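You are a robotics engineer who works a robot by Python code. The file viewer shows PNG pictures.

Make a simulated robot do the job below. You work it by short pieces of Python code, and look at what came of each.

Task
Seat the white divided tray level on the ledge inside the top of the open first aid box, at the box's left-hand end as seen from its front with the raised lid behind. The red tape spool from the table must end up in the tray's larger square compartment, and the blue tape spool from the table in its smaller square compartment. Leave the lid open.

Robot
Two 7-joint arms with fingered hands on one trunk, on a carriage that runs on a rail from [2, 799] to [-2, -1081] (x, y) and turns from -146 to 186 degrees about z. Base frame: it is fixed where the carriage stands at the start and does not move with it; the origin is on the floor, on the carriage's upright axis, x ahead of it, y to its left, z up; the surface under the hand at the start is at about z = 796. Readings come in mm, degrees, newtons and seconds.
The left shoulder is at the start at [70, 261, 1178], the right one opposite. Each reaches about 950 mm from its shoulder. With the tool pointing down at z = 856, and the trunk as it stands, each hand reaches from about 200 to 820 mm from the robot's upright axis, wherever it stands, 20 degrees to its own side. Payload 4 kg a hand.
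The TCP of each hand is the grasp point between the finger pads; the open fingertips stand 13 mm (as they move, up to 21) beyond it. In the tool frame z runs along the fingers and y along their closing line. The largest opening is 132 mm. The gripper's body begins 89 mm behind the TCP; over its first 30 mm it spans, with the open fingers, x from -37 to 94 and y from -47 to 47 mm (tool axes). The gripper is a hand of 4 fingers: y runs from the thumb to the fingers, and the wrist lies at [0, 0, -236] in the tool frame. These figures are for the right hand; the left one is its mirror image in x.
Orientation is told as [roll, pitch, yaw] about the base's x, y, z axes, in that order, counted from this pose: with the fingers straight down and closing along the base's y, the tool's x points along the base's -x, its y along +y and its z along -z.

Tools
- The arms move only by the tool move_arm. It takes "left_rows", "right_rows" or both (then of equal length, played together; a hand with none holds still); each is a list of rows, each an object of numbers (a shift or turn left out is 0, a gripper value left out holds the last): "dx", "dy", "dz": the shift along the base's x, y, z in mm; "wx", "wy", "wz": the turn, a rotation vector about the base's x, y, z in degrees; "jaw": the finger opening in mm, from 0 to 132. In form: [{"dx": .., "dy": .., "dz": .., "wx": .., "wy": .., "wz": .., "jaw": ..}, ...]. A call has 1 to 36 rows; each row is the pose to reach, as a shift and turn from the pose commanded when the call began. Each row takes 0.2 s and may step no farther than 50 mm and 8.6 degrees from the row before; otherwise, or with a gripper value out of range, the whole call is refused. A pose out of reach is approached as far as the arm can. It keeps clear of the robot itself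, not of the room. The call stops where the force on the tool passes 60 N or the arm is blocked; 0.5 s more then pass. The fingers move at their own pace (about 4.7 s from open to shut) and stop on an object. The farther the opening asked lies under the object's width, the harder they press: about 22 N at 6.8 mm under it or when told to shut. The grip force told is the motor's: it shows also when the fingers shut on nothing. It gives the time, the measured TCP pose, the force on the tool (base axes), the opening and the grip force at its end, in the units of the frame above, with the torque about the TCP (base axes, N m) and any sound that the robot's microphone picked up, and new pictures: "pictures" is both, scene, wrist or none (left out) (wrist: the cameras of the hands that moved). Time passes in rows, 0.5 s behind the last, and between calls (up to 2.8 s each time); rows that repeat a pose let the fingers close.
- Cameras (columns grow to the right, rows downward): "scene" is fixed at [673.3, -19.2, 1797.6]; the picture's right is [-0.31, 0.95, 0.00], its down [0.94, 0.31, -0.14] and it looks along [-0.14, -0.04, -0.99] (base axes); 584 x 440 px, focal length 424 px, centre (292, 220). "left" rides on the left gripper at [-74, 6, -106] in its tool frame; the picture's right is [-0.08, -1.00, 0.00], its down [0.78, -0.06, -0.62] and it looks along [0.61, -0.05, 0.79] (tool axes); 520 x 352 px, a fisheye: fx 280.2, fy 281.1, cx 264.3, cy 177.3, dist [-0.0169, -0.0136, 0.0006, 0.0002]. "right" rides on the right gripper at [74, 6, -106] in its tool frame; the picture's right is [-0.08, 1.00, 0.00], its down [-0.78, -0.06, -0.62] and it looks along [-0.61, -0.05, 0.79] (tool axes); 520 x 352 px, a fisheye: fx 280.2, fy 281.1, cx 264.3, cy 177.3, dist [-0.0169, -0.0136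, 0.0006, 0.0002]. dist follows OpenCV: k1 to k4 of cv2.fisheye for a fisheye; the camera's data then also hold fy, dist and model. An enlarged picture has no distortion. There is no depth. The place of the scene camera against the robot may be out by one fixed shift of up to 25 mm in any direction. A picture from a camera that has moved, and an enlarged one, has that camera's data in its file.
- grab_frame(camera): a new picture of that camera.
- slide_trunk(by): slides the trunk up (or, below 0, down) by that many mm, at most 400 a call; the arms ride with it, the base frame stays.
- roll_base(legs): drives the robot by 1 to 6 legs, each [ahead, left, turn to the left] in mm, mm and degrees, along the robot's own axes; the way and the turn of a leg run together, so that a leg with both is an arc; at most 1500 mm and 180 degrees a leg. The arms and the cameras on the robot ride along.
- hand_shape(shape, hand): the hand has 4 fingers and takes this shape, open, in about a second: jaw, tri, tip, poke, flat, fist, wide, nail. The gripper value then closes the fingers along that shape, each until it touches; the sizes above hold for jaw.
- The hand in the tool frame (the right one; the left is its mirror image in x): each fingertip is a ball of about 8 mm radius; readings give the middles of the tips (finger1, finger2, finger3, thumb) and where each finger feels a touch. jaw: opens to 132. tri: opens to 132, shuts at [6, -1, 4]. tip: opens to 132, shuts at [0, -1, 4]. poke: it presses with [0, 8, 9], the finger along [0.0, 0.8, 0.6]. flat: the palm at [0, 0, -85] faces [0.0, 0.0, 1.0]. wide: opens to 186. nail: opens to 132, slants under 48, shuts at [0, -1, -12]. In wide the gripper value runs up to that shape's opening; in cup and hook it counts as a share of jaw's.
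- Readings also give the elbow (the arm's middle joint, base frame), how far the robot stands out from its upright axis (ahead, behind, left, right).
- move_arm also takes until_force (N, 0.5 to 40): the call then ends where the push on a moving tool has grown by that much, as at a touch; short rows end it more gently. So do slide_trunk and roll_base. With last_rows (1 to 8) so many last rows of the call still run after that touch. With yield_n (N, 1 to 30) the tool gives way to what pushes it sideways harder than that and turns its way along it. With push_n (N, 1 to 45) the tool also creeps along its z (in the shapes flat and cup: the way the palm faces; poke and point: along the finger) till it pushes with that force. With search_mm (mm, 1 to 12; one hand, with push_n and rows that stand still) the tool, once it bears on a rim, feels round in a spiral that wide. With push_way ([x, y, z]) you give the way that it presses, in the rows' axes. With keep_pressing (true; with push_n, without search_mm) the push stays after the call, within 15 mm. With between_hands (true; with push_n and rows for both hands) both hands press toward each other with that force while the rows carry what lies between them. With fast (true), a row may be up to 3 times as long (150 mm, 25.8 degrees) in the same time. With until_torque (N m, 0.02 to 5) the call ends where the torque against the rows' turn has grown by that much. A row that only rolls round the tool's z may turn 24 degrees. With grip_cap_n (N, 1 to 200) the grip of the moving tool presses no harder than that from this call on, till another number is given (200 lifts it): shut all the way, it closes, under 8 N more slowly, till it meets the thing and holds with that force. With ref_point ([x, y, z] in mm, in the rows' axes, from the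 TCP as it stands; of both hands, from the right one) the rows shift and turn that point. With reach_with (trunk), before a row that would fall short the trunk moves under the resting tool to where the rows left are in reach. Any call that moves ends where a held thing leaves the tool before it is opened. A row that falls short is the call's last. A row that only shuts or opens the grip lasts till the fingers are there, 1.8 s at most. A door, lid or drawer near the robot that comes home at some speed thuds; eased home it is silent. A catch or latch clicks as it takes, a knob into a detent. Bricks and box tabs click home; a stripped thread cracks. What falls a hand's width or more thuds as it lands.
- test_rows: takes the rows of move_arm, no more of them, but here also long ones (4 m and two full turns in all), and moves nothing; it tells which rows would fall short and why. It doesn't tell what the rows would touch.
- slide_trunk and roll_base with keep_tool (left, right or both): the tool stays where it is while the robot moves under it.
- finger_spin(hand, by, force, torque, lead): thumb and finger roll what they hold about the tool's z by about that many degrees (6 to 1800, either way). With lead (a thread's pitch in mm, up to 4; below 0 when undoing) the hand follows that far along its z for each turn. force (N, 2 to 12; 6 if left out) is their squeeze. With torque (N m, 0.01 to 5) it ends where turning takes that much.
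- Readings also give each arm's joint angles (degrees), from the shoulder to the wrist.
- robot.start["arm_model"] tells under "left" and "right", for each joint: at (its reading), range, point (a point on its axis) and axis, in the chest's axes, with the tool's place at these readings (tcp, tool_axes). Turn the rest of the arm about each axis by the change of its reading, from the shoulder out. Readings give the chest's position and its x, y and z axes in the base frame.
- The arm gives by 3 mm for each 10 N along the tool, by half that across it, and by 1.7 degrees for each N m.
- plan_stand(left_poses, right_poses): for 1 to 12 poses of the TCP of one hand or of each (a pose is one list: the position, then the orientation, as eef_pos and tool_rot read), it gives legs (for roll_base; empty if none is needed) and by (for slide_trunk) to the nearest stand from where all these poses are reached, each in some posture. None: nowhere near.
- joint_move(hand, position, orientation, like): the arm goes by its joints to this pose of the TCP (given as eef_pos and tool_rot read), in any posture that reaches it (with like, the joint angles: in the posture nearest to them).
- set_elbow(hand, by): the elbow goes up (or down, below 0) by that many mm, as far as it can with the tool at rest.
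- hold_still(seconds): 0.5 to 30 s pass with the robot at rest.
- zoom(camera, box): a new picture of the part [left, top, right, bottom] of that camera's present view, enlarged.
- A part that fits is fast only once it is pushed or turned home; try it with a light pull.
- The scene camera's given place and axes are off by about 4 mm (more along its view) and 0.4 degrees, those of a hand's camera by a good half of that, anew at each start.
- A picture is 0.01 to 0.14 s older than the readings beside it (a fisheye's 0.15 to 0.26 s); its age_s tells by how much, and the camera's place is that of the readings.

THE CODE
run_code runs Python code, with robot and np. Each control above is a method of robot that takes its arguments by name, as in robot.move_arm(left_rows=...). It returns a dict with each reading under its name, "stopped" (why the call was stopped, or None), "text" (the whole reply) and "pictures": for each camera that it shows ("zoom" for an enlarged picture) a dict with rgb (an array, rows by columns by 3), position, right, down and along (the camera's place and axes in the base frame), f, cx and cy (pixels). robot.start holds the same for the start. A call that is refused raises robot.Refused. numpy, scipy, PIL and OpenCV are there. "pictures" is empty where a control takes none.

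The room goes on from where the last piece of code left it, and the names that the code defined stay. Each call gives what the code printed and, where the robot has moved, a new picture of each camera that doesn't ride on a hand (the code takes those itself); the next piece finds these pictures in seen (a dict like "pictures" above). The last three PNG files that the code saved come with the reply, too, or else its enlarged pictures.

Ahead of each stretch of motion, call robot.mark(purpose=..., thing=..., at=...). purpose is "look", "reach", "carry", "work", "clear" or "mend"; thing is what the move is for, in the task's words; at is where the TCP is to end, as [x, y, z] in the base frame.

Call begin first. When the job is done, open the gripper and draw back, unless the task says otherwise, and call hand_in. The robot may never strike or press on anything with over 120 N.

Request:
begin()

```text
The code runs in /workdir/runs/start0.
time_s: 0.0
left_eef_pos: [604.8, 289.7, 1097.6]
left_tool_rot: [-0.1, 0.0, 0.0]
left_contact_force: [1.4, -0.1, -0.6]
left_moment: [0.0, -0.03, -0.02]
left_width: 131.9
left_gripper_force: 0.1
left_shape: jaw
left_fingertips: [[-23.5, 74.0, 4.7], [0.1, 73.7, 4.9], [23.1, 73.7, 4.9], [-0.9, -75.9, 4.5]]
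left_joint angles: [91.3, 40.7, -65.1, 74.9, -96.1, 115.1, -56.9]
left_elbow: [369.1, 481.6, 1198.2]
right_eef_pos: [635.4, -211.9, 1099.2]
right_tool_rot: [0.0, -0.1, 0.0]
right_contact_force: [0.2, -0.6, -0.4]
right_moment: [0.01, -0.04, 0.02]
right_width: 131.9
right_gripper_force: 0.0
right_shape: jaw
right_fingertips: [[22.7, 73.9, 6.1], [0.2, 74.2, 5.2], [-22.7, 73.9, 5.4], [0.1, -75.0, 3.8]]
right_joint angles: [95.2, 29.9, -71.4, 66.0, -94.6, 111.2, 126.0]
right_elbow: [406.7, -420.8, 1217.7]
trunk travel left (down, up): [-655.0, 285.0]
robot x, y, heading: [-0.1, -1.6, 0.2]
stands out: [728.0, 218.0, 1009.0, 1292.0]
chest position: [-0.5, -0.5, 1178.7]
chest axes: [[1.0, 0.0, 0.0], [0.0, 1.0, 0.0], [0.0, 0.0, 1.0]]
at 0 s; pictures: scene
```

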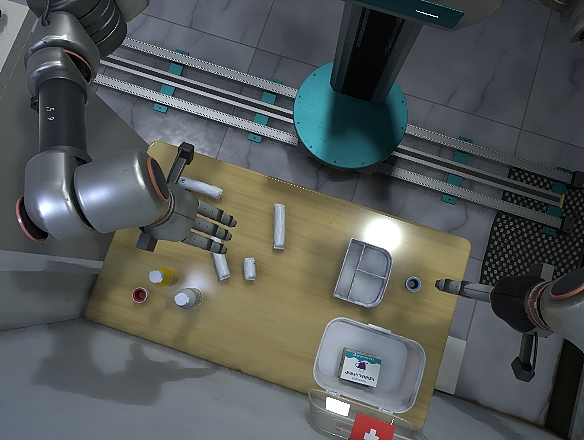

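```python
from PIL import Image
import cv2, json
print(robot.start.keys())
print(robot.start['arm_model'])
p=robot.start['pictures']['scene']
print({k:v for k,v in p.items() if k!='rgb'})
def save(p,n,s=1):
    im=Image.fromarray(p['rgb'])
    if s!=1: im=im.resize((int(im.width*s),int(im.height*s)),Image.LANCZOS)
    im.save(n)
z1=robot.zoom(camera='scene',box=[290,215,450,335])['pictures']['zoom']
z2=robot.zoom(camera='scene',box=[280,305,460,440])['pictures']['zoom']
z3=robot.zoom(camera='scene',box=[110,220,270,340])['pictures']['zoom']
print({k:v for k,v in z1.items() if k!='rgb'}, z1['rgb'].shape)
save(z1,'z1.png');save(z2,'z2.png');save(z3,'z3.png')
```

```text
dict_keys(['stopped', 'text', 'time_s', 'left_eef_pos', 'left_tool_rot', 'left_contact_force', 'left_moment', 'left_width', 'left_gripper_force', 'left_shape', 'left_fingertips', 'left_joint angles', 'left_elbow', 'right_eef_pos', 'right_tool_rot', 'right_contact_force', 'right_moment', 'right_width', 'right_gripper_force', 'right_shape', 'right_fingertips', 'right_joint angles', 'right_elbow', 'trunk travel left (down, up)', 'robot x, y, heading', 'stands out', 'chest position', 'chest axes', 'pictures', 'arm_model'])
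{'left': {'at': [91.31, 40.67, -65.06, 74.89, -96.12, 115.12, -56.93], 'range': [[-66.0, 170.0], [-23.0, 147.0], [-147.0, 147.0], [2.0, 144.0], [-164.0, 164.0], [-115.0, 115.0], [-172.0, 172.0]], 'point': [[70.0, 187.9, 0.0], [70.0, 261.0, 0.0], [154.8, 333.9, 1.9], [370.7, 482.3, 20.1], [469.1, 455.4, 62.0], [604.3, 290.1, 157.4], [604.3, 290.1, 102.4]], 'axis': [[0.0, -1.0, 0.0], [-0.0228, 0.0, 0.9997], [-0.7582, -0.6517, -0.0173], [0.2955, -0.3198, -0.9002], [-0.7587, 0.494, -0.4246], [0.5457, 0.838, -0.0001], [0.0, 0.0001, 1.0]], 'slides': [False, False, False, False, False, False, False], 'tcp': [604.3, 290.1, -79.0], 'tool_axes': [[-1.0, 0.0, 0.0], [0.0, 1.0, -0.0001], [0.0, -0.0001, -1.0]]}, 'right': {'at': [95.17, 29.86, -71.37, 66.01, -94.61, 111.16, 126.04], 'range': [[-66.0, 170.0], [-23.0, 147.0], [-147.0, 147.0], [2.0, 144.0], [-164.0, 164.0], [-115.0, 115.0], [-172.0, 172.0]], 'point': [[70.0, -188.0, 0.0], [70.0, -261.1, 0.0], [166.6, -316.7, 8.7], [405.6, -420.8, 40.4], [504.5, -387.5, 76.3], [635.8, -211.9, 157.5], [635.8, -211.9, 102.5]], 'axis': [[0.0, -1.0, 0.0], [0.0902, 0.0, -0.9959], [0.8637, -0.4978, 0.0782], [-0.2438, -0.2771, 0.9294], [0.754, 0.5485, 0.3614], [-0.5883, 0.8086, 0.0003], [0.0002, 0.0005, -1.0]], 'slides': [False, False, False, False, False, False, False], 'tcp': [635.9, -211.8, -78.8], 'tool_axes': [[-1.0, 0.0, -0.0002], [0.0, 1.0, 0.0005], [0.0002, 0.0005, -1.0]]}}
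{'position': array([ 673.3,  -19.2, 1797.6]), 'right': array([-0.3088,  0.9511,  0.    ]), 'down': array([ 0.9412,  0.3055, -0.1443]), 'along': array([-0.1373, -0.0446, -0.9895]), 'f': 424.3, 'cx': 292.0, 'cy': 220.0, 'age_s': 0.023}
{'position': array([ 673.3,  -19.2, 1797.6]), 'right': array([-0.3088,  0.9511,  0.    ]), 'down': array([ 0.9412,  0.3055, -0.1443]), 'along': array([-0.1373, -0.0446, -0.9895]), 'f': 1548.7, 'cx': 7.3, 'cy': 19.2, 'age_s': 0.023} (440, 584, 3)
at 0 s; pictures: z1.png, z2.png, z3.png
```

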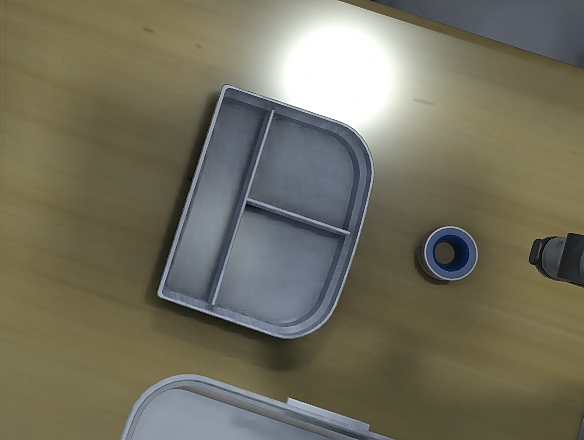

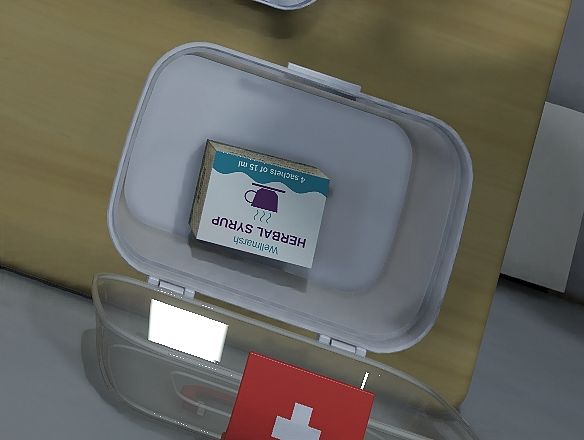

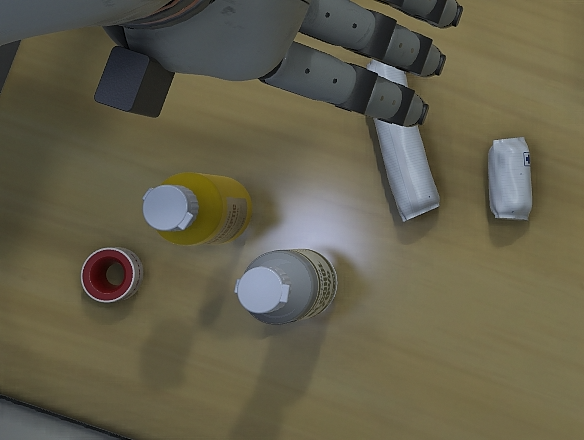

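```python
L0=robot.grab_frame(camera='left')['pictures']['left']
R0=robot.grab_frame(camera='right')['pictures']['right']
S0=robot.grab_frame(camera='scene')['pictures']['scene']
for p in (L0,R0): print({k:v for k,v in p.items() if k!='rgb'})
save(L0,'L0.png',2);save(R0,'R0.png',2);save(S0,'S0.png',2)
```

```text
{'position': array([ 678.4,  296.6, 1206. ]), 'right': array([ 0.0792, -0.9969,  0.0019]), 'down': array([-0.7848, -0.0613,  0.6168]), 'along': array([-0.6147, -0.0503, -0.7871]), 'f': 280.2, 'cx': 264.3, 'cy': 177.3, 'fy': 281.1, 'dist': array([-0.0169, -0.0136,  0.0006,  0.0002]), 'model': 'fisheye', 'age_s': 0.185}
{'position': array([ 562.7, -205.2, 1204.3]), 'right': array([ 0.0791,  0.9969, -0.    ]), 'down': array([ 0.7843, -0.0622,  0.6173]), 'along': array([ 0.6154, -0.0488, -0.7867]), 'f': 280.2, 'cx': 264.3, 'cy': 177.3, 'fy': 281.1, 'dist': array([-0.0169, -0.0136,  0.0006,  0.0002]), 'model': 'fisheye', 'age_s': 0.231}
at 0 s; pictures: L0.png, R0.png, S0.png
```

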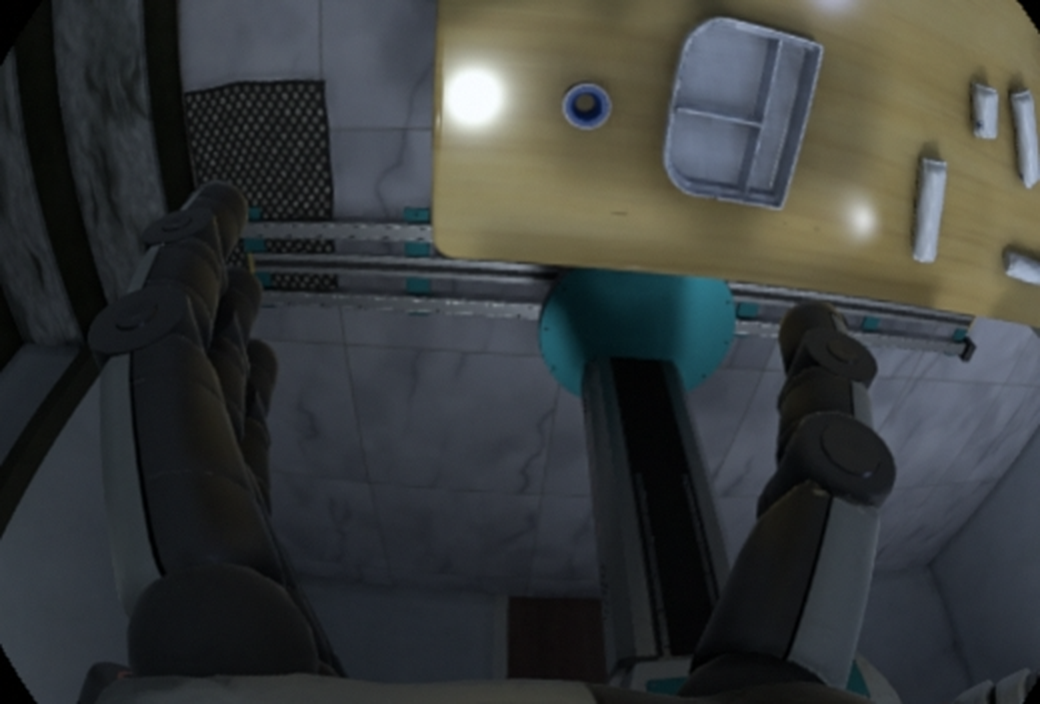

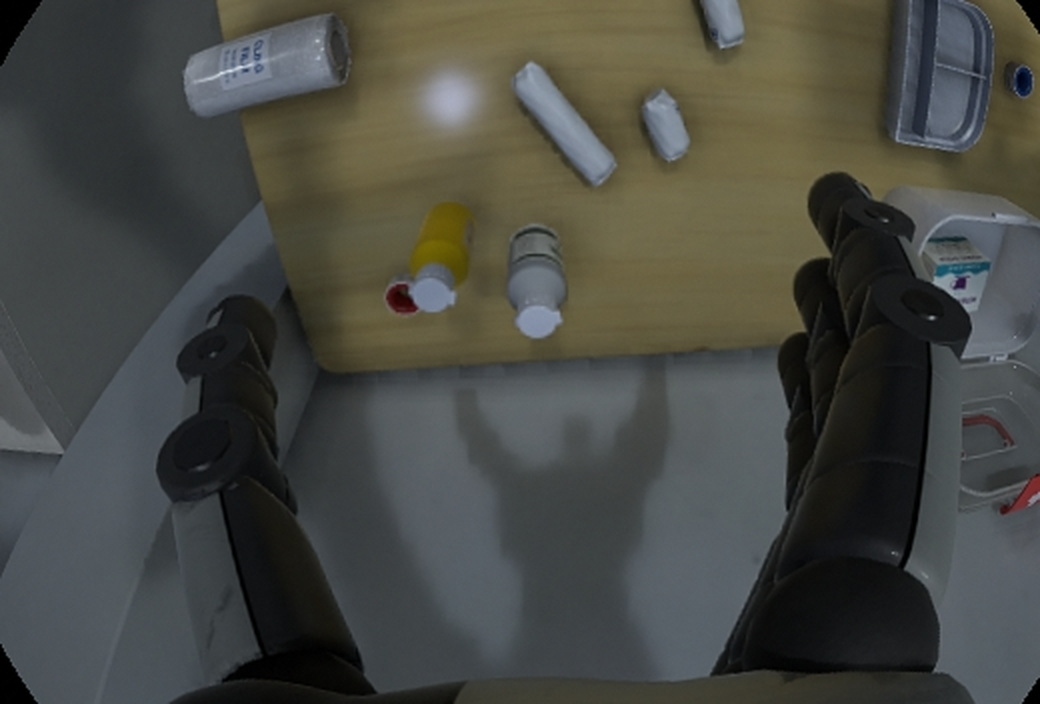

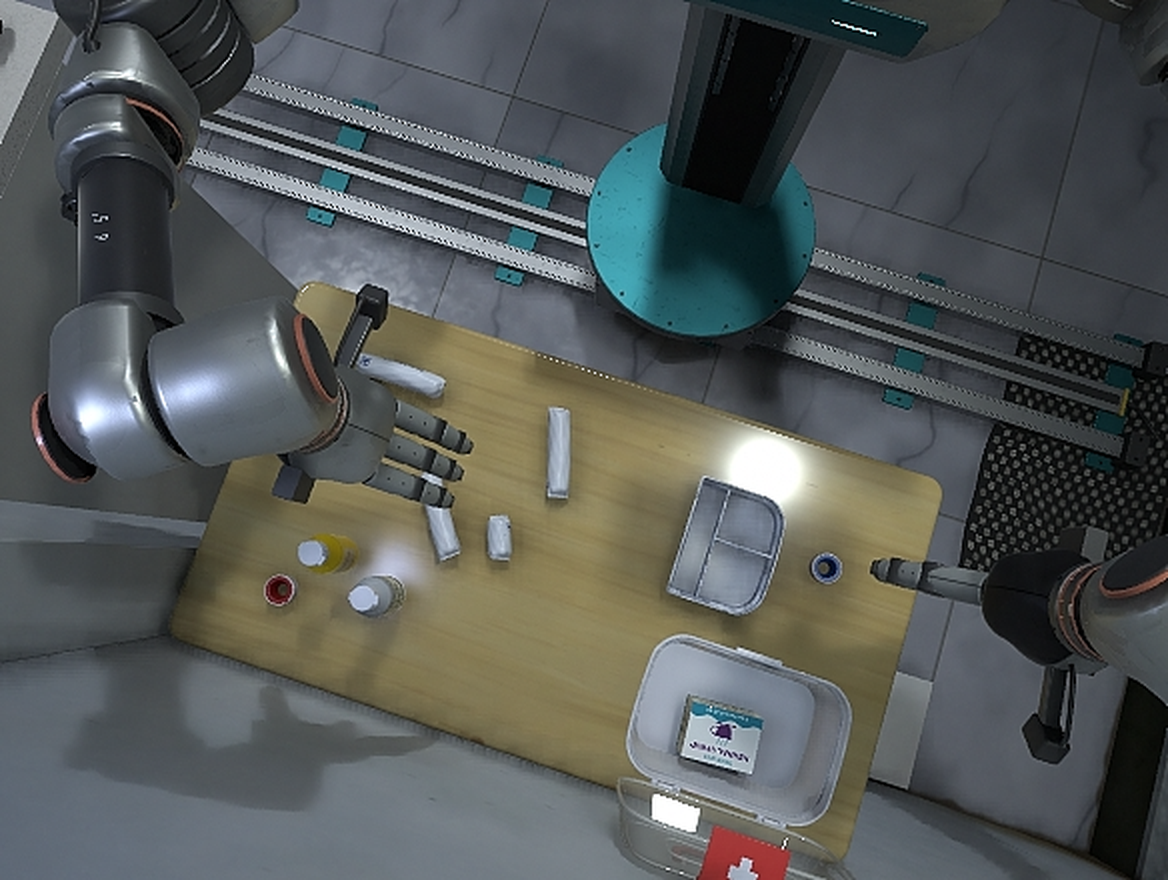

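```python
def ray(p,u,v):
    if p.get('model')=='fisheye':
        K=np.array([[p['f'],0,p['cx']],[0,p['fy'],p['cy']],[0,0,1.]])
        xy=cv2.fisheye.undistortPoints(np.array([[[u,v]]],float),K,np.array(p['dist'],float))[0,0]
    else:
        xy=[(u-p['cx'])/p['f'],(v-p['cy'])/p.get('fy',p['f'])]
    d=p['right']*xy[0]+p['down']*xy[1]+p['along']
    return np.array(p['position'],float),d/np.linalg.norm(d)
def onz(p,u,v,z):
    o,d=ray(p,u,v); return o+d*(z-o[2])/d[2]
def proj(p,P):
    P=np.atleast_2d(np.array(P,float))-p['position']
    M=np.linalg.inv(np.array([p['right'],p['down'],p['along']]).T)
    c=P@M.T
    x=c[:,0]/c[:,2];y=c[:,1]/c[:,2]
    if p.get('model')=='fisheye':
        r=np.hypot(x,y);th=np.arctan(r);k=p['dist']
        td=th*(1+k[0]*th**2+k[1]*th**4+k[2]*th**6+k[3]*th**8)
        s=td/np.maximum(r,1e-9);x=x*s;y=y*s
    return np.c_[p['cx']+p['f']*x,p['cy']+p.get('fy',p['f'])*y]
def tri(*obs):
    A=np.zeros((3,3));b=np.zeros(3);rs=[]
    for p,u,v in obs:
        o,d=ray(p,u,v);M=np.eye(3)-np.outer(d,d);A+=M;b+=M@o;rs.append((o,M))
    X=np.linalg.solve(A,b)
    return X,[np.linalg.norm(M@(X-o)) for o,M in rs]
np.set_printoptions(precision=1,suppress=True)
def zoom(c,b): return robot.zoom(camera=c,box=b)['pictures']['zoom']
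def meta(p): 
    with np.printoptions(precision=4): print({k:v for k,v in p.items() if k!='rgb'},p['rgb'].shape)
zt=zoom('scene',[325,235,425,310]); save(zt,'zt.png',2)
zl=zoom('left',[265,0,425,108]); save(zl,'zl.png',2)
zr=zoom('right',[400,0,520,85]); save(zr,'zr.png',2)
for p in (zt,zl,zr): meta(p)
```

```text
{'position': array([ 673.3,  -19.2, 1797.6]), 'right': array([-0.3088,  0.9511,  0.    ]), 'down': array([ 0.9412,  0.3055, -0.1443]), 'along': array([-0.1373, -0.0446, -0.9895]), 'f': 2478.0, 'cx': -192.7, 'cy': -86.6, 'age_s': 0.023} (440, 584, 3)
{'position': array([ 678.4,  296.6, 1206. ]), 'right': array([ 0.0792, -0.9969,  0.0019]), 'down': array([-0.7848, -0.0613,  0.6168]), 'along': array([-0.6147, -0.0503, -0.7871]), 'f': 654.0, 'cx': -1.8, 'cy': 629.0, 'age_s': 0.185} (520, 520, 3)
{'position': array([ 562.7, -205.2, 1204.3]), 'right': array([ 0.0791,  0.9969, -0.    ]), 'down': array([ 0.7843, -0.0622,  0.6173]), 'along': array([ 0.6154, -0.0488, -0.7867]), 'f': 293.9, 'cx': -110.5, 'cy': 630.1, 'age_s': 0.231} (520, 520, 3)
at 0 s; pictures: zt.png, zl.png, zr.png
```

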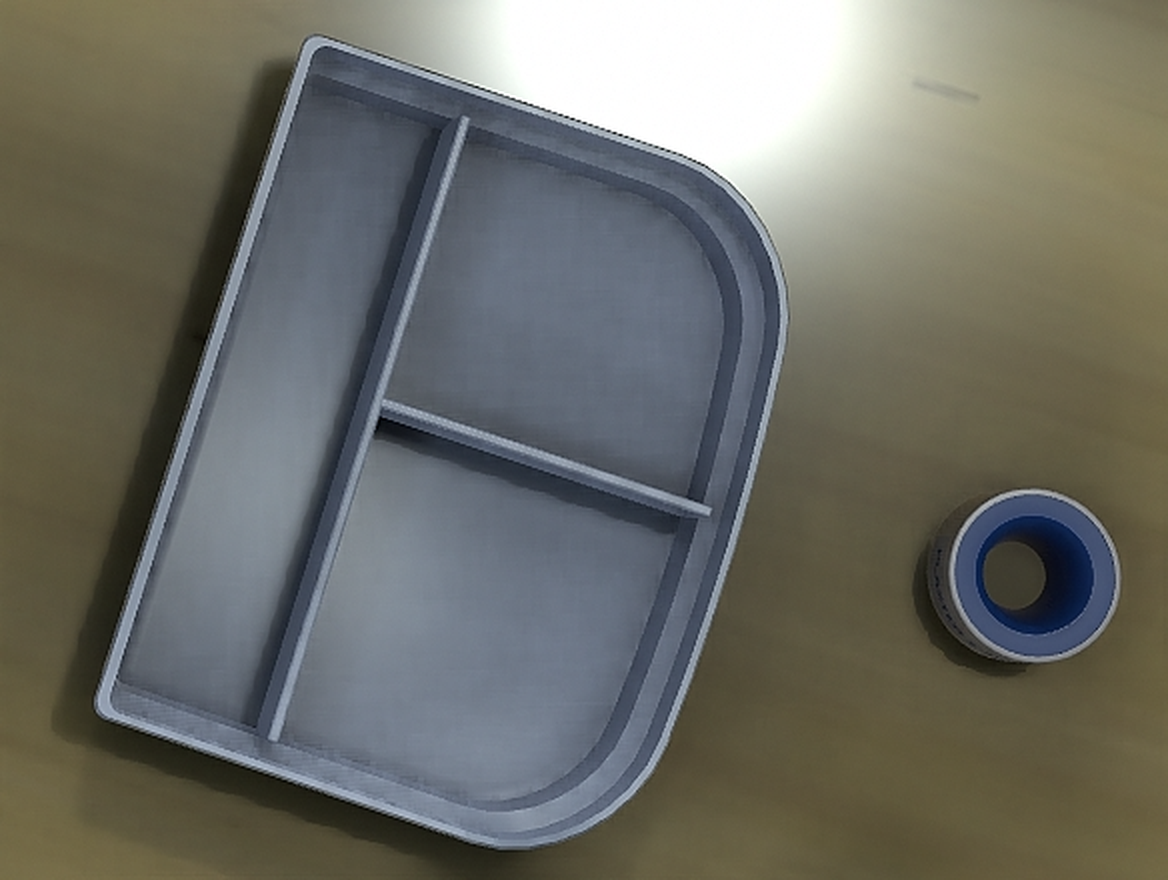

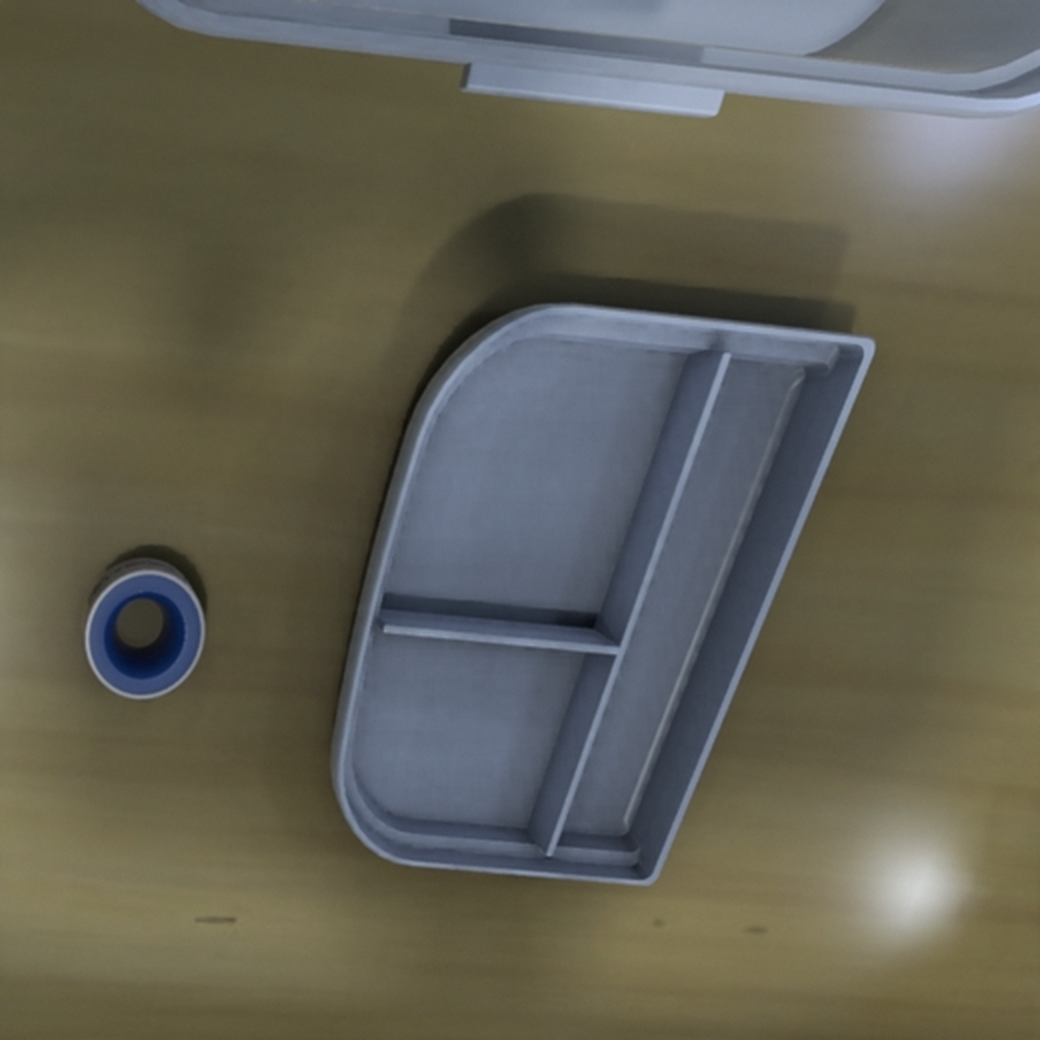

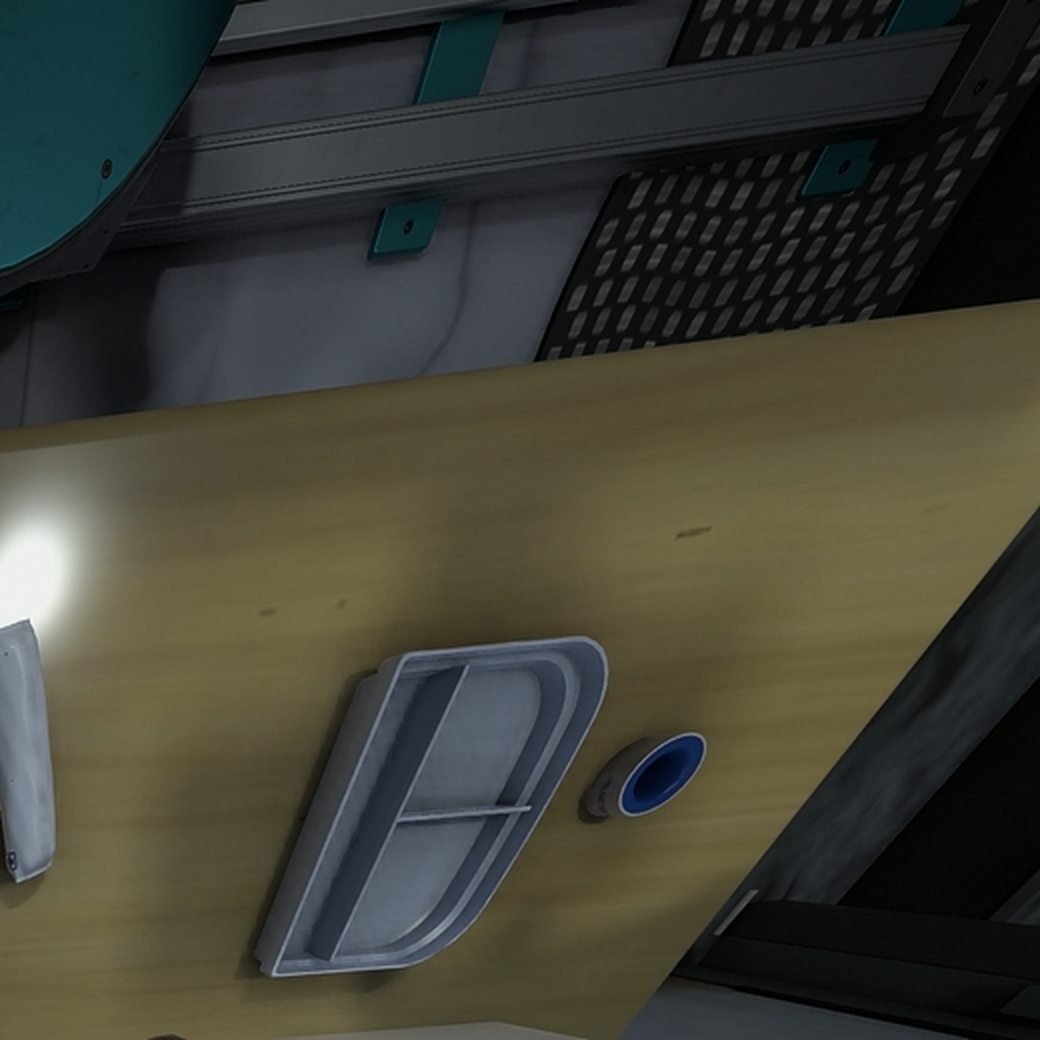

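```python
F={'A':[(315,42),(652,879),(402,655)],'B':[(103,710),(868,344),(269,972)],'C':[(465,119),(550,853),(467,666)],'D':[(274,739),(727,355),(331,959)],
'E':[(710,511),(384,628),(530,808)],'F':[(378,404),(620,650),(397,822)],'G':[(1034,576),(145,634),(663,774)],'H':[(946,90),(216,919),(693,532)],'I':[None,(755,930),(267,611)],'J':[None,(658,923),(341,604)]}
for k,(a,b,c) in F.items():
    X,e=tri((zl,b[0]/2,b[1]/2),(zr,c[0]/2,c[1]/2))
    s=''
    if a:
        Y=onz(zt,a[0]/2,a[1]/2,X[2]); s=f'scene {Y} diff {X-Y}'
    print(k,X,np.array(e),s)
zb1=zoom('scene',[350,315,447,388]); zb2=zoom('scene',[350,355,447,428]); zb3=zoom('right',[430,85,520,190])
save(zb1,'zb1.png',2);save(zb2,'zb2.png',2);save(zb3,'zb3.png',2)
```

```text
A [536.2  83.7 819.5] [2.9 2.9] scene [535.7  82.  819.5] diff [0.5 1.6 0. ]
B [671.1  83.  817.5] [3. 3.] scene [673.3  80.8 817.5] diff [-2.2  2.2  0. ]
C [541.8 117.  818.2] [2.4 2.4] scene [541.  114.9 818.2] diff [0.7 2.1 0. ]
D [666.4 116.4 817.9] [2.9 2.9] scene [668.3 114.  817.9] diff [-1.9  2.4  0. ]
E [599.6 183.8 817.9] [2.4 2.4] scene [599.9 182.5 817.9] diff [-0.3  1.3  0. ]
F [599.8 117.5 818.8] [2. 2.] scene [600.1 114.5 818.8] diff [-0.3  3.   0. ]
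G [591.3 248.1 811.7] [2.8 2.8] scene [591.9 247.9 811.7] diff [-0.7  0.2  0. ]
H [503.4 209.4 795.6] [2.3 2.3] scene [502.2 209.  795.6] diff [1.2 0.4 0. ]
I [513.7  29.5 796.1] [2.5 2.5] 
J [513.9  63.  796.5] [2.3 2.3]
at 0 s; pictures: zb1.png, zb2.png, zb3.png
```

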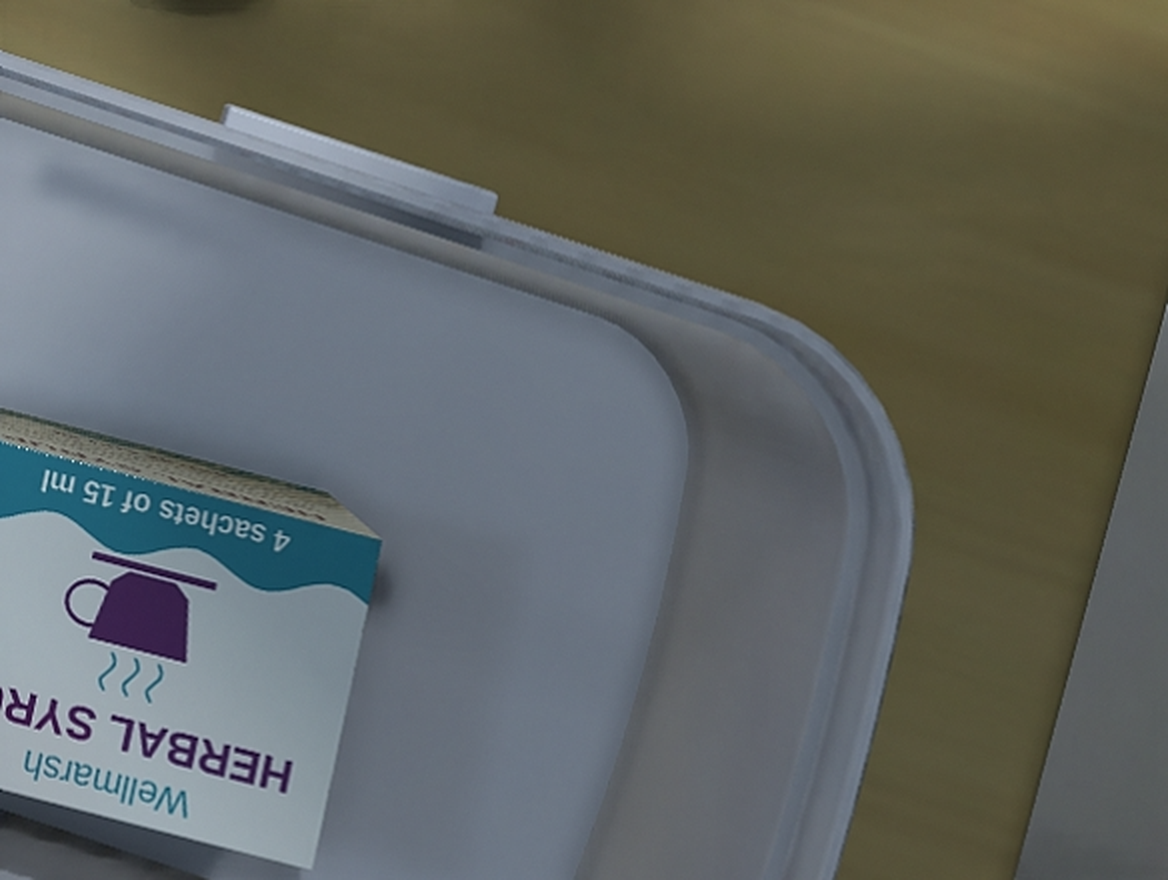

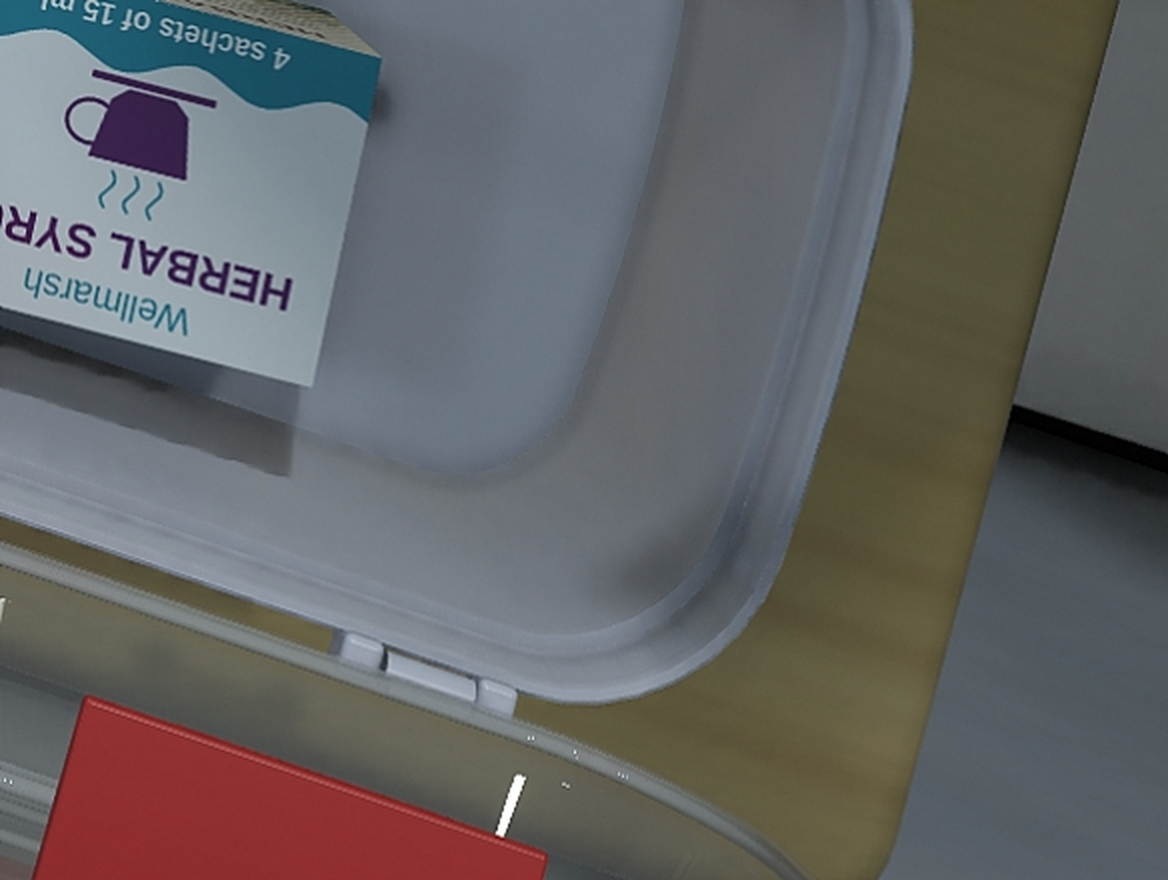

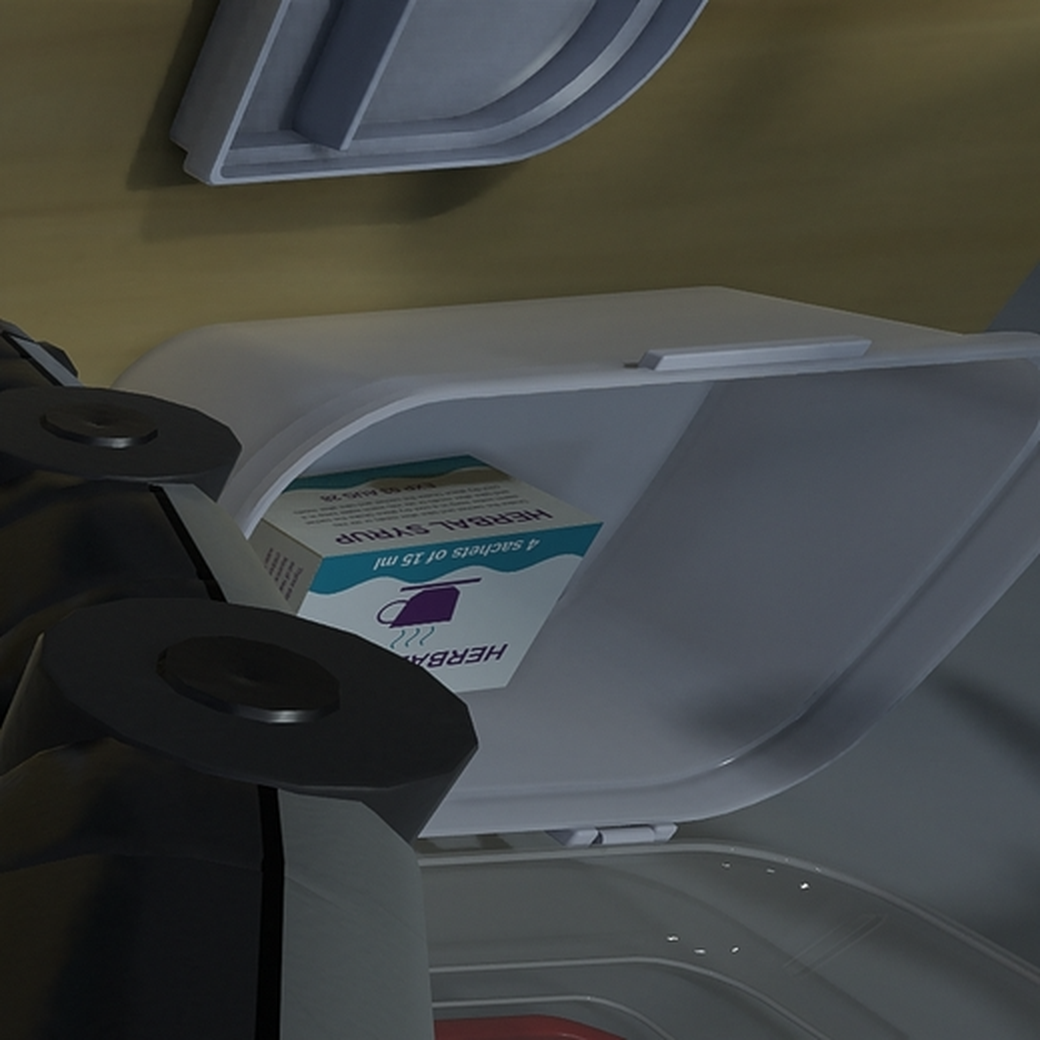

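```python
zs1=zoom('scene',[120,250,217,323]); zs2=zoom('right',[180,85,300,180]); zs3=zoom('right',[440,150,520,290])
save(zs1,'zs1.png',2);save(zs2,'zs2.png',2);save(zs3,'zs3.png',2)
```

```text
at 0 s; pictures: zs1.png, zs2.png, zs3.png
```

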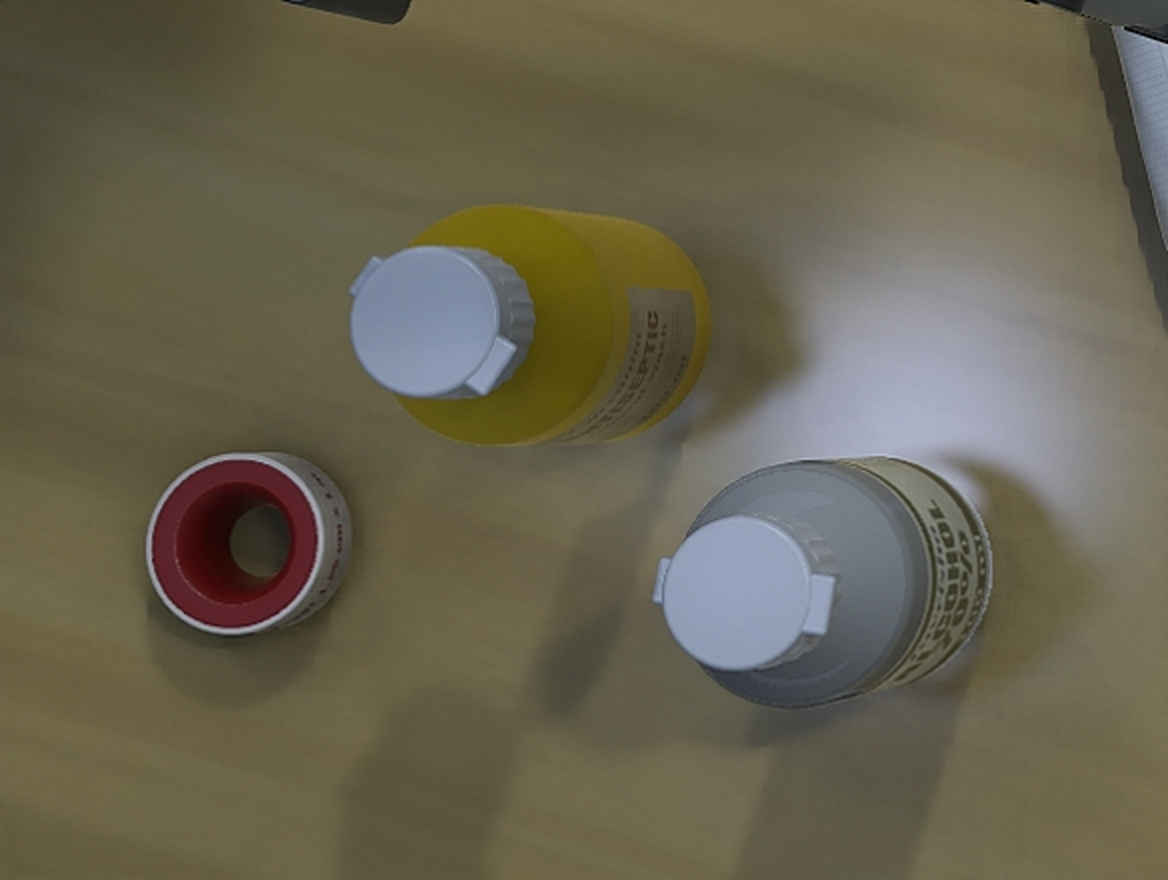

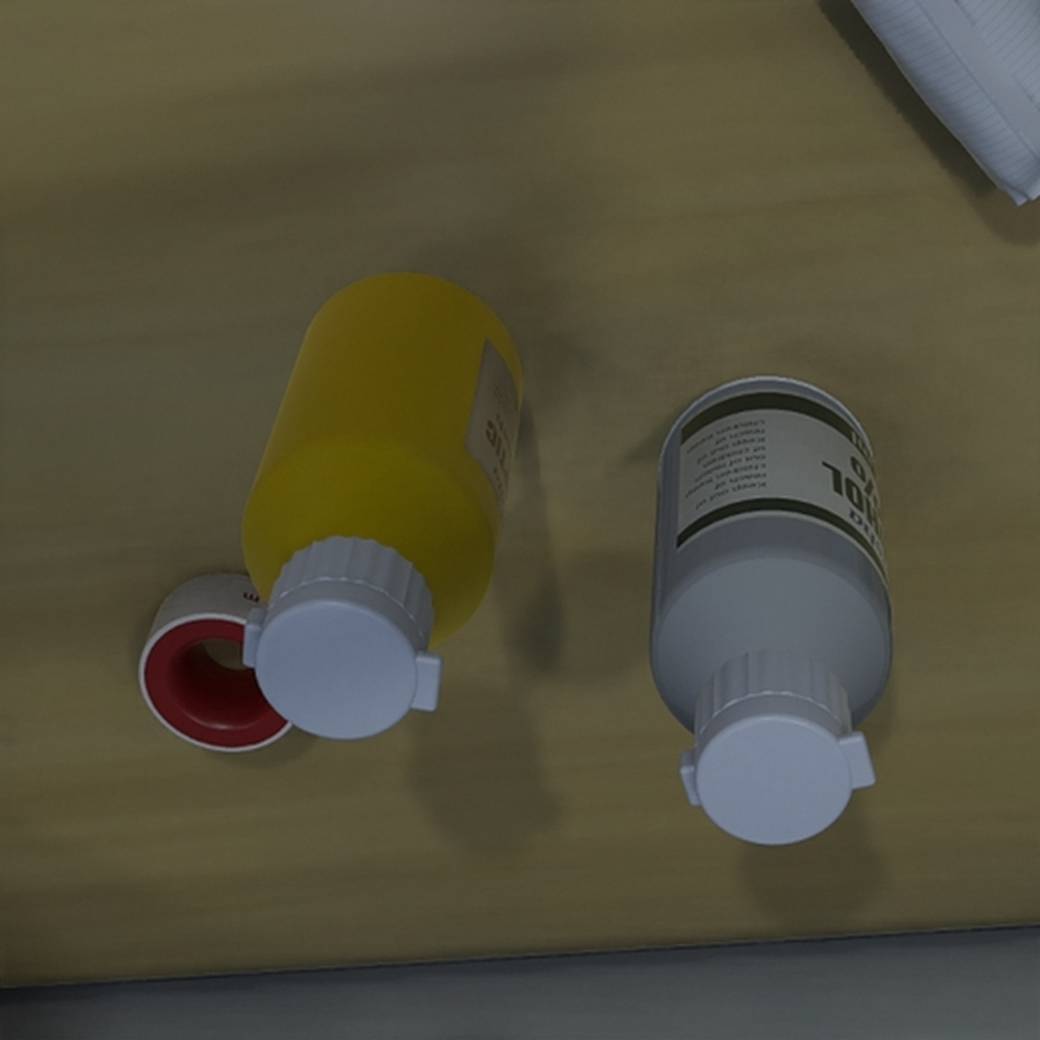

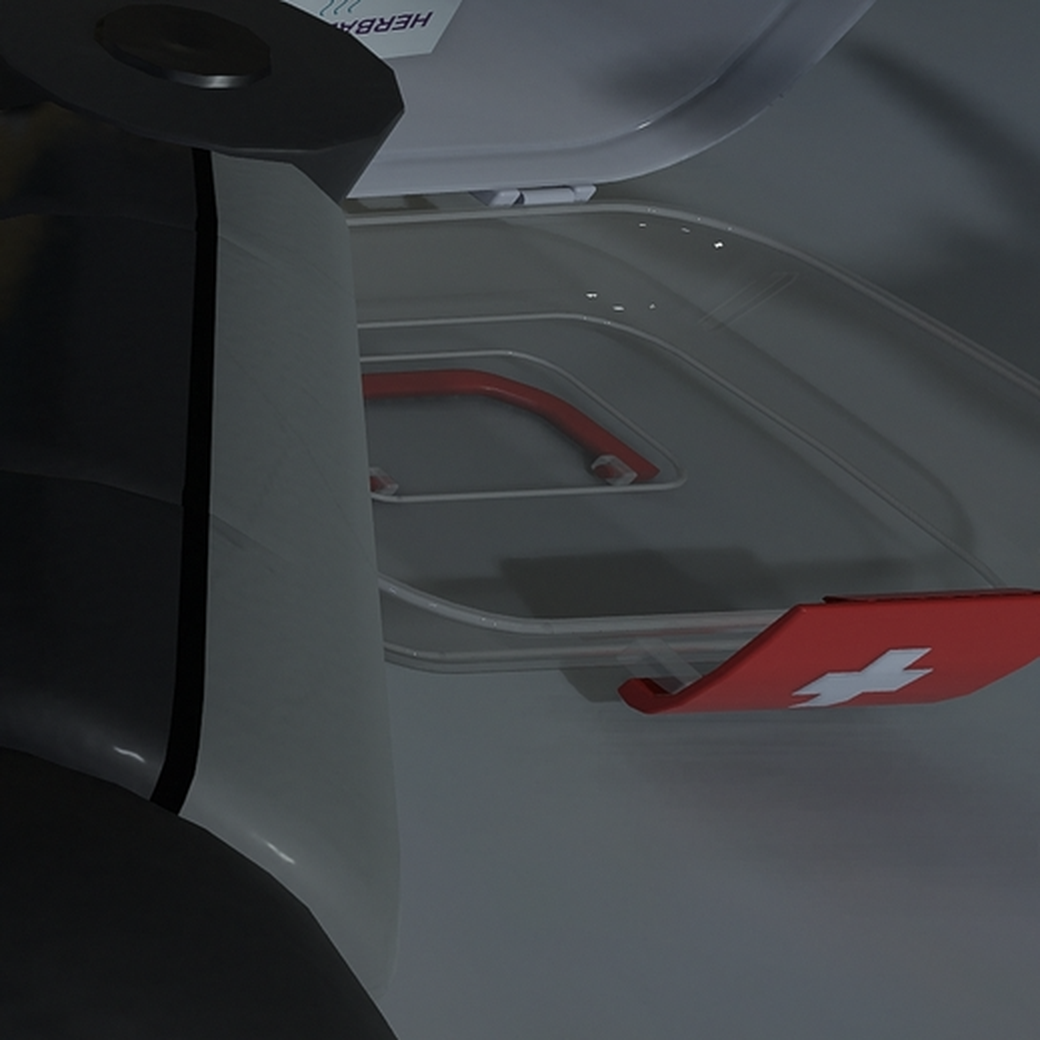

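```python
from scipy.optimize import least_squares
from scipy.spatial.transform import Rotation as Rot
OBS={}
def add(name,*o): OBS.setdefault(name,[]).extend([(c,p,u/2,v/2) for c,p,u,v in o])
for k,(a,b,c) in F.items():
    if a: add(k,('S',zt,*a))
    add(k,('L0',zl,*b),('R0',zr,*c))
add('red',('S',zs1,236,543),('R0',zs2,221,683))
add('ycap',('S',zs1,424,321),('R0',zs2,336,669))
add('gcap',('S',zs1,737,592),('R0',zs2,774,780))
add('c1',('S',zb1,381,541),('R0',zb3,603,523))
add('c2',('S',zb1,313,869),('R0',zb3,506,686))
add('c3',('S',zb1,330,493),('R0',zb3,470,455))
add('lug-',('S',zb1,228,105),('R0',zb3,657,352),('L0',zl,717,114))
add('lug+',('S',zb1,497,194),('R0',zb3,869,340),('L0',zl,463,90))
add('h1',('S',zb2,386,662),('R0',zb3,598,836))
add('h2',('S',zb2,476,690),('R0',zb3,655,834))
add('latch',('S',zb2,88,697),('R0',zs3,800,605))
def corr(p,c):
    q=dict(p);R=Rot.from_rotvec(np.radians(c[3:6])).as_matrix()
    q['position']=p['position']+c[:3]
    for k in('right','down','along'): q[k]=R@p[k]
    return q
def BA(OBS,sig,zfix={},show=True):
    cams=list(sig);names=[n for n in OBS if len(OBS[n])>1]
    X0=[tri(*[(p,u,v) for c,p,u,v in OBS[n]])[0] for n in names]
    x0=np.r_[np.zeros(6*len(cams)),np.ravel(X0)]
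    def res(x,ret=False):
        C={c:x[6*i:6*i+6] for i,c in enumerate(cams)};X=x[6*len(cams):].reshape(-1,3);r=[];E={}
        for n,P in zip(names,X):
            E[n]=[]
            for c,p,u,v in OBS[n]:
                e=(proj(corr(p,C[c]),P)[0]-[u,v]);r+=list(e/0.8);E[n].append(np.linalg.norm(e))
            if n in zfix: r.append((P[2]-zfix[n])/1.5)
        for c in cams: r+=list(C[c]/sig[c])
        if ret: return C,dict(zip(names,X)),E
        return np.array(r)
    s=least_squares(res,x0,loss='soft_l1',f_scale=2)
    C,X,E=res(s.x,True)
    if show:
        with np.printoptions(precision=2):
            for c in C: print(c,C[c])
        for n in X: print(n,X[n],np.array(E[n]))
    return C,X
sig={'S':np.array([15,15,15,.4,.4,.4]),'L0':np.array([2,2,2,.25,.25,.25]),'R0':np.array([2,2,2,.25,.25,.25])}
C,X=BA(OBS,sig,{'H':796,'I':796,'J':796})
```

```text
S [ -2.02   6.28 -17.06  -0.02  -0.02  -0.06]
L0 [-1.26  0.16 -0.66  0.16  0.14 -0.11]
R0 [ 1.3  -0.27  1.46 -0.01 -0.16 -0.04]
A [536.6  86.1 820.1] [0.7 1.  1.2]
B [671.6  84.7 818.4] [0.5 0.4 0.9]
C [541.8 118.6 818.3] [0.2 0.2 0.2]
D [666.7 117.6 818.2] [0.2 0.2 0.3]
E [599.8 185.  818.3] [0.2 0.2 0.4]
F [599.7 118.5 818.2] [0.6 0.9 1.2]
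G [591.9 249.1 813.1] [0.5 0.5 0.9]
H [503.8 211.1 796.1] [0.2 0.2 0.1]
I [513.6  31.3 795.6] [0.1 0.1]
J [513.9  64.7 796. ] [0.3 0.2]
red [ 804.5 -329.5  814.9] [0.2 0.3]
ycap [ 747.4 -282.4  906. ] [0.2 0.1]
gcap [ 773.5 -216.2  906.3] [0.2 0.2]
c1 [768.7 217.7 848.3] [0.1 0.2]
c2 [825.3 221.8 848.2] [0. 0.]
c3 [768.5 218.4 799.5] [0.1 0.2]
lug- [704.1 164.3 881.1] [0.5 0.8 0.7]
lug+ [704.  212.5 881.5] [0.3 1.1 0.7]
h1 [857.1 236.  886.4] [0.1 0.1]
h2 [856.4 251.  887.9] [0.1 0.2]
latch [ 841.8  155.2 1041.6] [0. 0.]
at 0 s; pictures: none, as the robot has not moved
```

```python
def ortho(p,x0,x1,y0,y1,z,s=6,grid=10,name=None,gain=None):
    xs=x1-np.arange(int((x1-x0)*s))/s; ys=y1-np.arange(int((y1-y0)*s))/s
    XX,YY=np.meshgrid(xs,ys,indexing='ij')
    uv=proj(p,np.c_[XX.ravel(),YY.ravel(),np.full(XX.size,z)]).reshape(*XX.shape,2).astype(np.float32)-0.5
    im=cv2.remap(p['rgb'],uv[...,0],uv[...,1],cv2.INTER_CUBIC)
    if gain: im=np.clip((im.astype(float)-gain[0])*255/(gain[1]-gain[0]),0,255).astype(np.uint8)
    ov=im.copy()
    for x in range(int(np.ceil(x0/grid))*grid,int(x1)+1,grid):
        r=int(round((x1-x)*s));cv2.line(ov,(0,r),(im.shape[1],r),(255,255,0),1)
    for y in range(int(np.ceil(y0/grid))*grid,int(y1)+1,grid):
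        c=int(round((y1-y)*s));cv2.line(ov,(c,0),(c,im.shape[0]),(255,255,0),1)
    im=cv2.addWeighted(im,.8,ov,.2,0)
    for x in range(int(np.ceil(x0/grid))*grid,int(x1)+1,grid): cv2.putText(im,str(x),(0,int((x1-x)*s)+4),0,.42,(255,255,0),1)
    for y in range(int(np.ceil(y0/grid))*grid,int(y1)+1,grid): cv2.putText(im,str(y),(int((y1-y)*s)-12,12),0,.42,(255,255,0),1)
    if name: Image.fromarray(im).save(name)
    return im
zb=zoom('scene',[295,310,440,420])
ortho(corr(zt,C['S']),520,690,70,280,819.3,s=5.5,name='o1.png')
ortho(corr(zb,C['S']),690,875,70,310,887,s=5,name='o2.png',gain=(50,190))
ortho(corr(zb3,C['R0']),690,875,70,310,887,s=5,name='o3.png',gain=(30,140));
```

```text
at 0 s; pictures: o1.png, o2.png, o3.png
```

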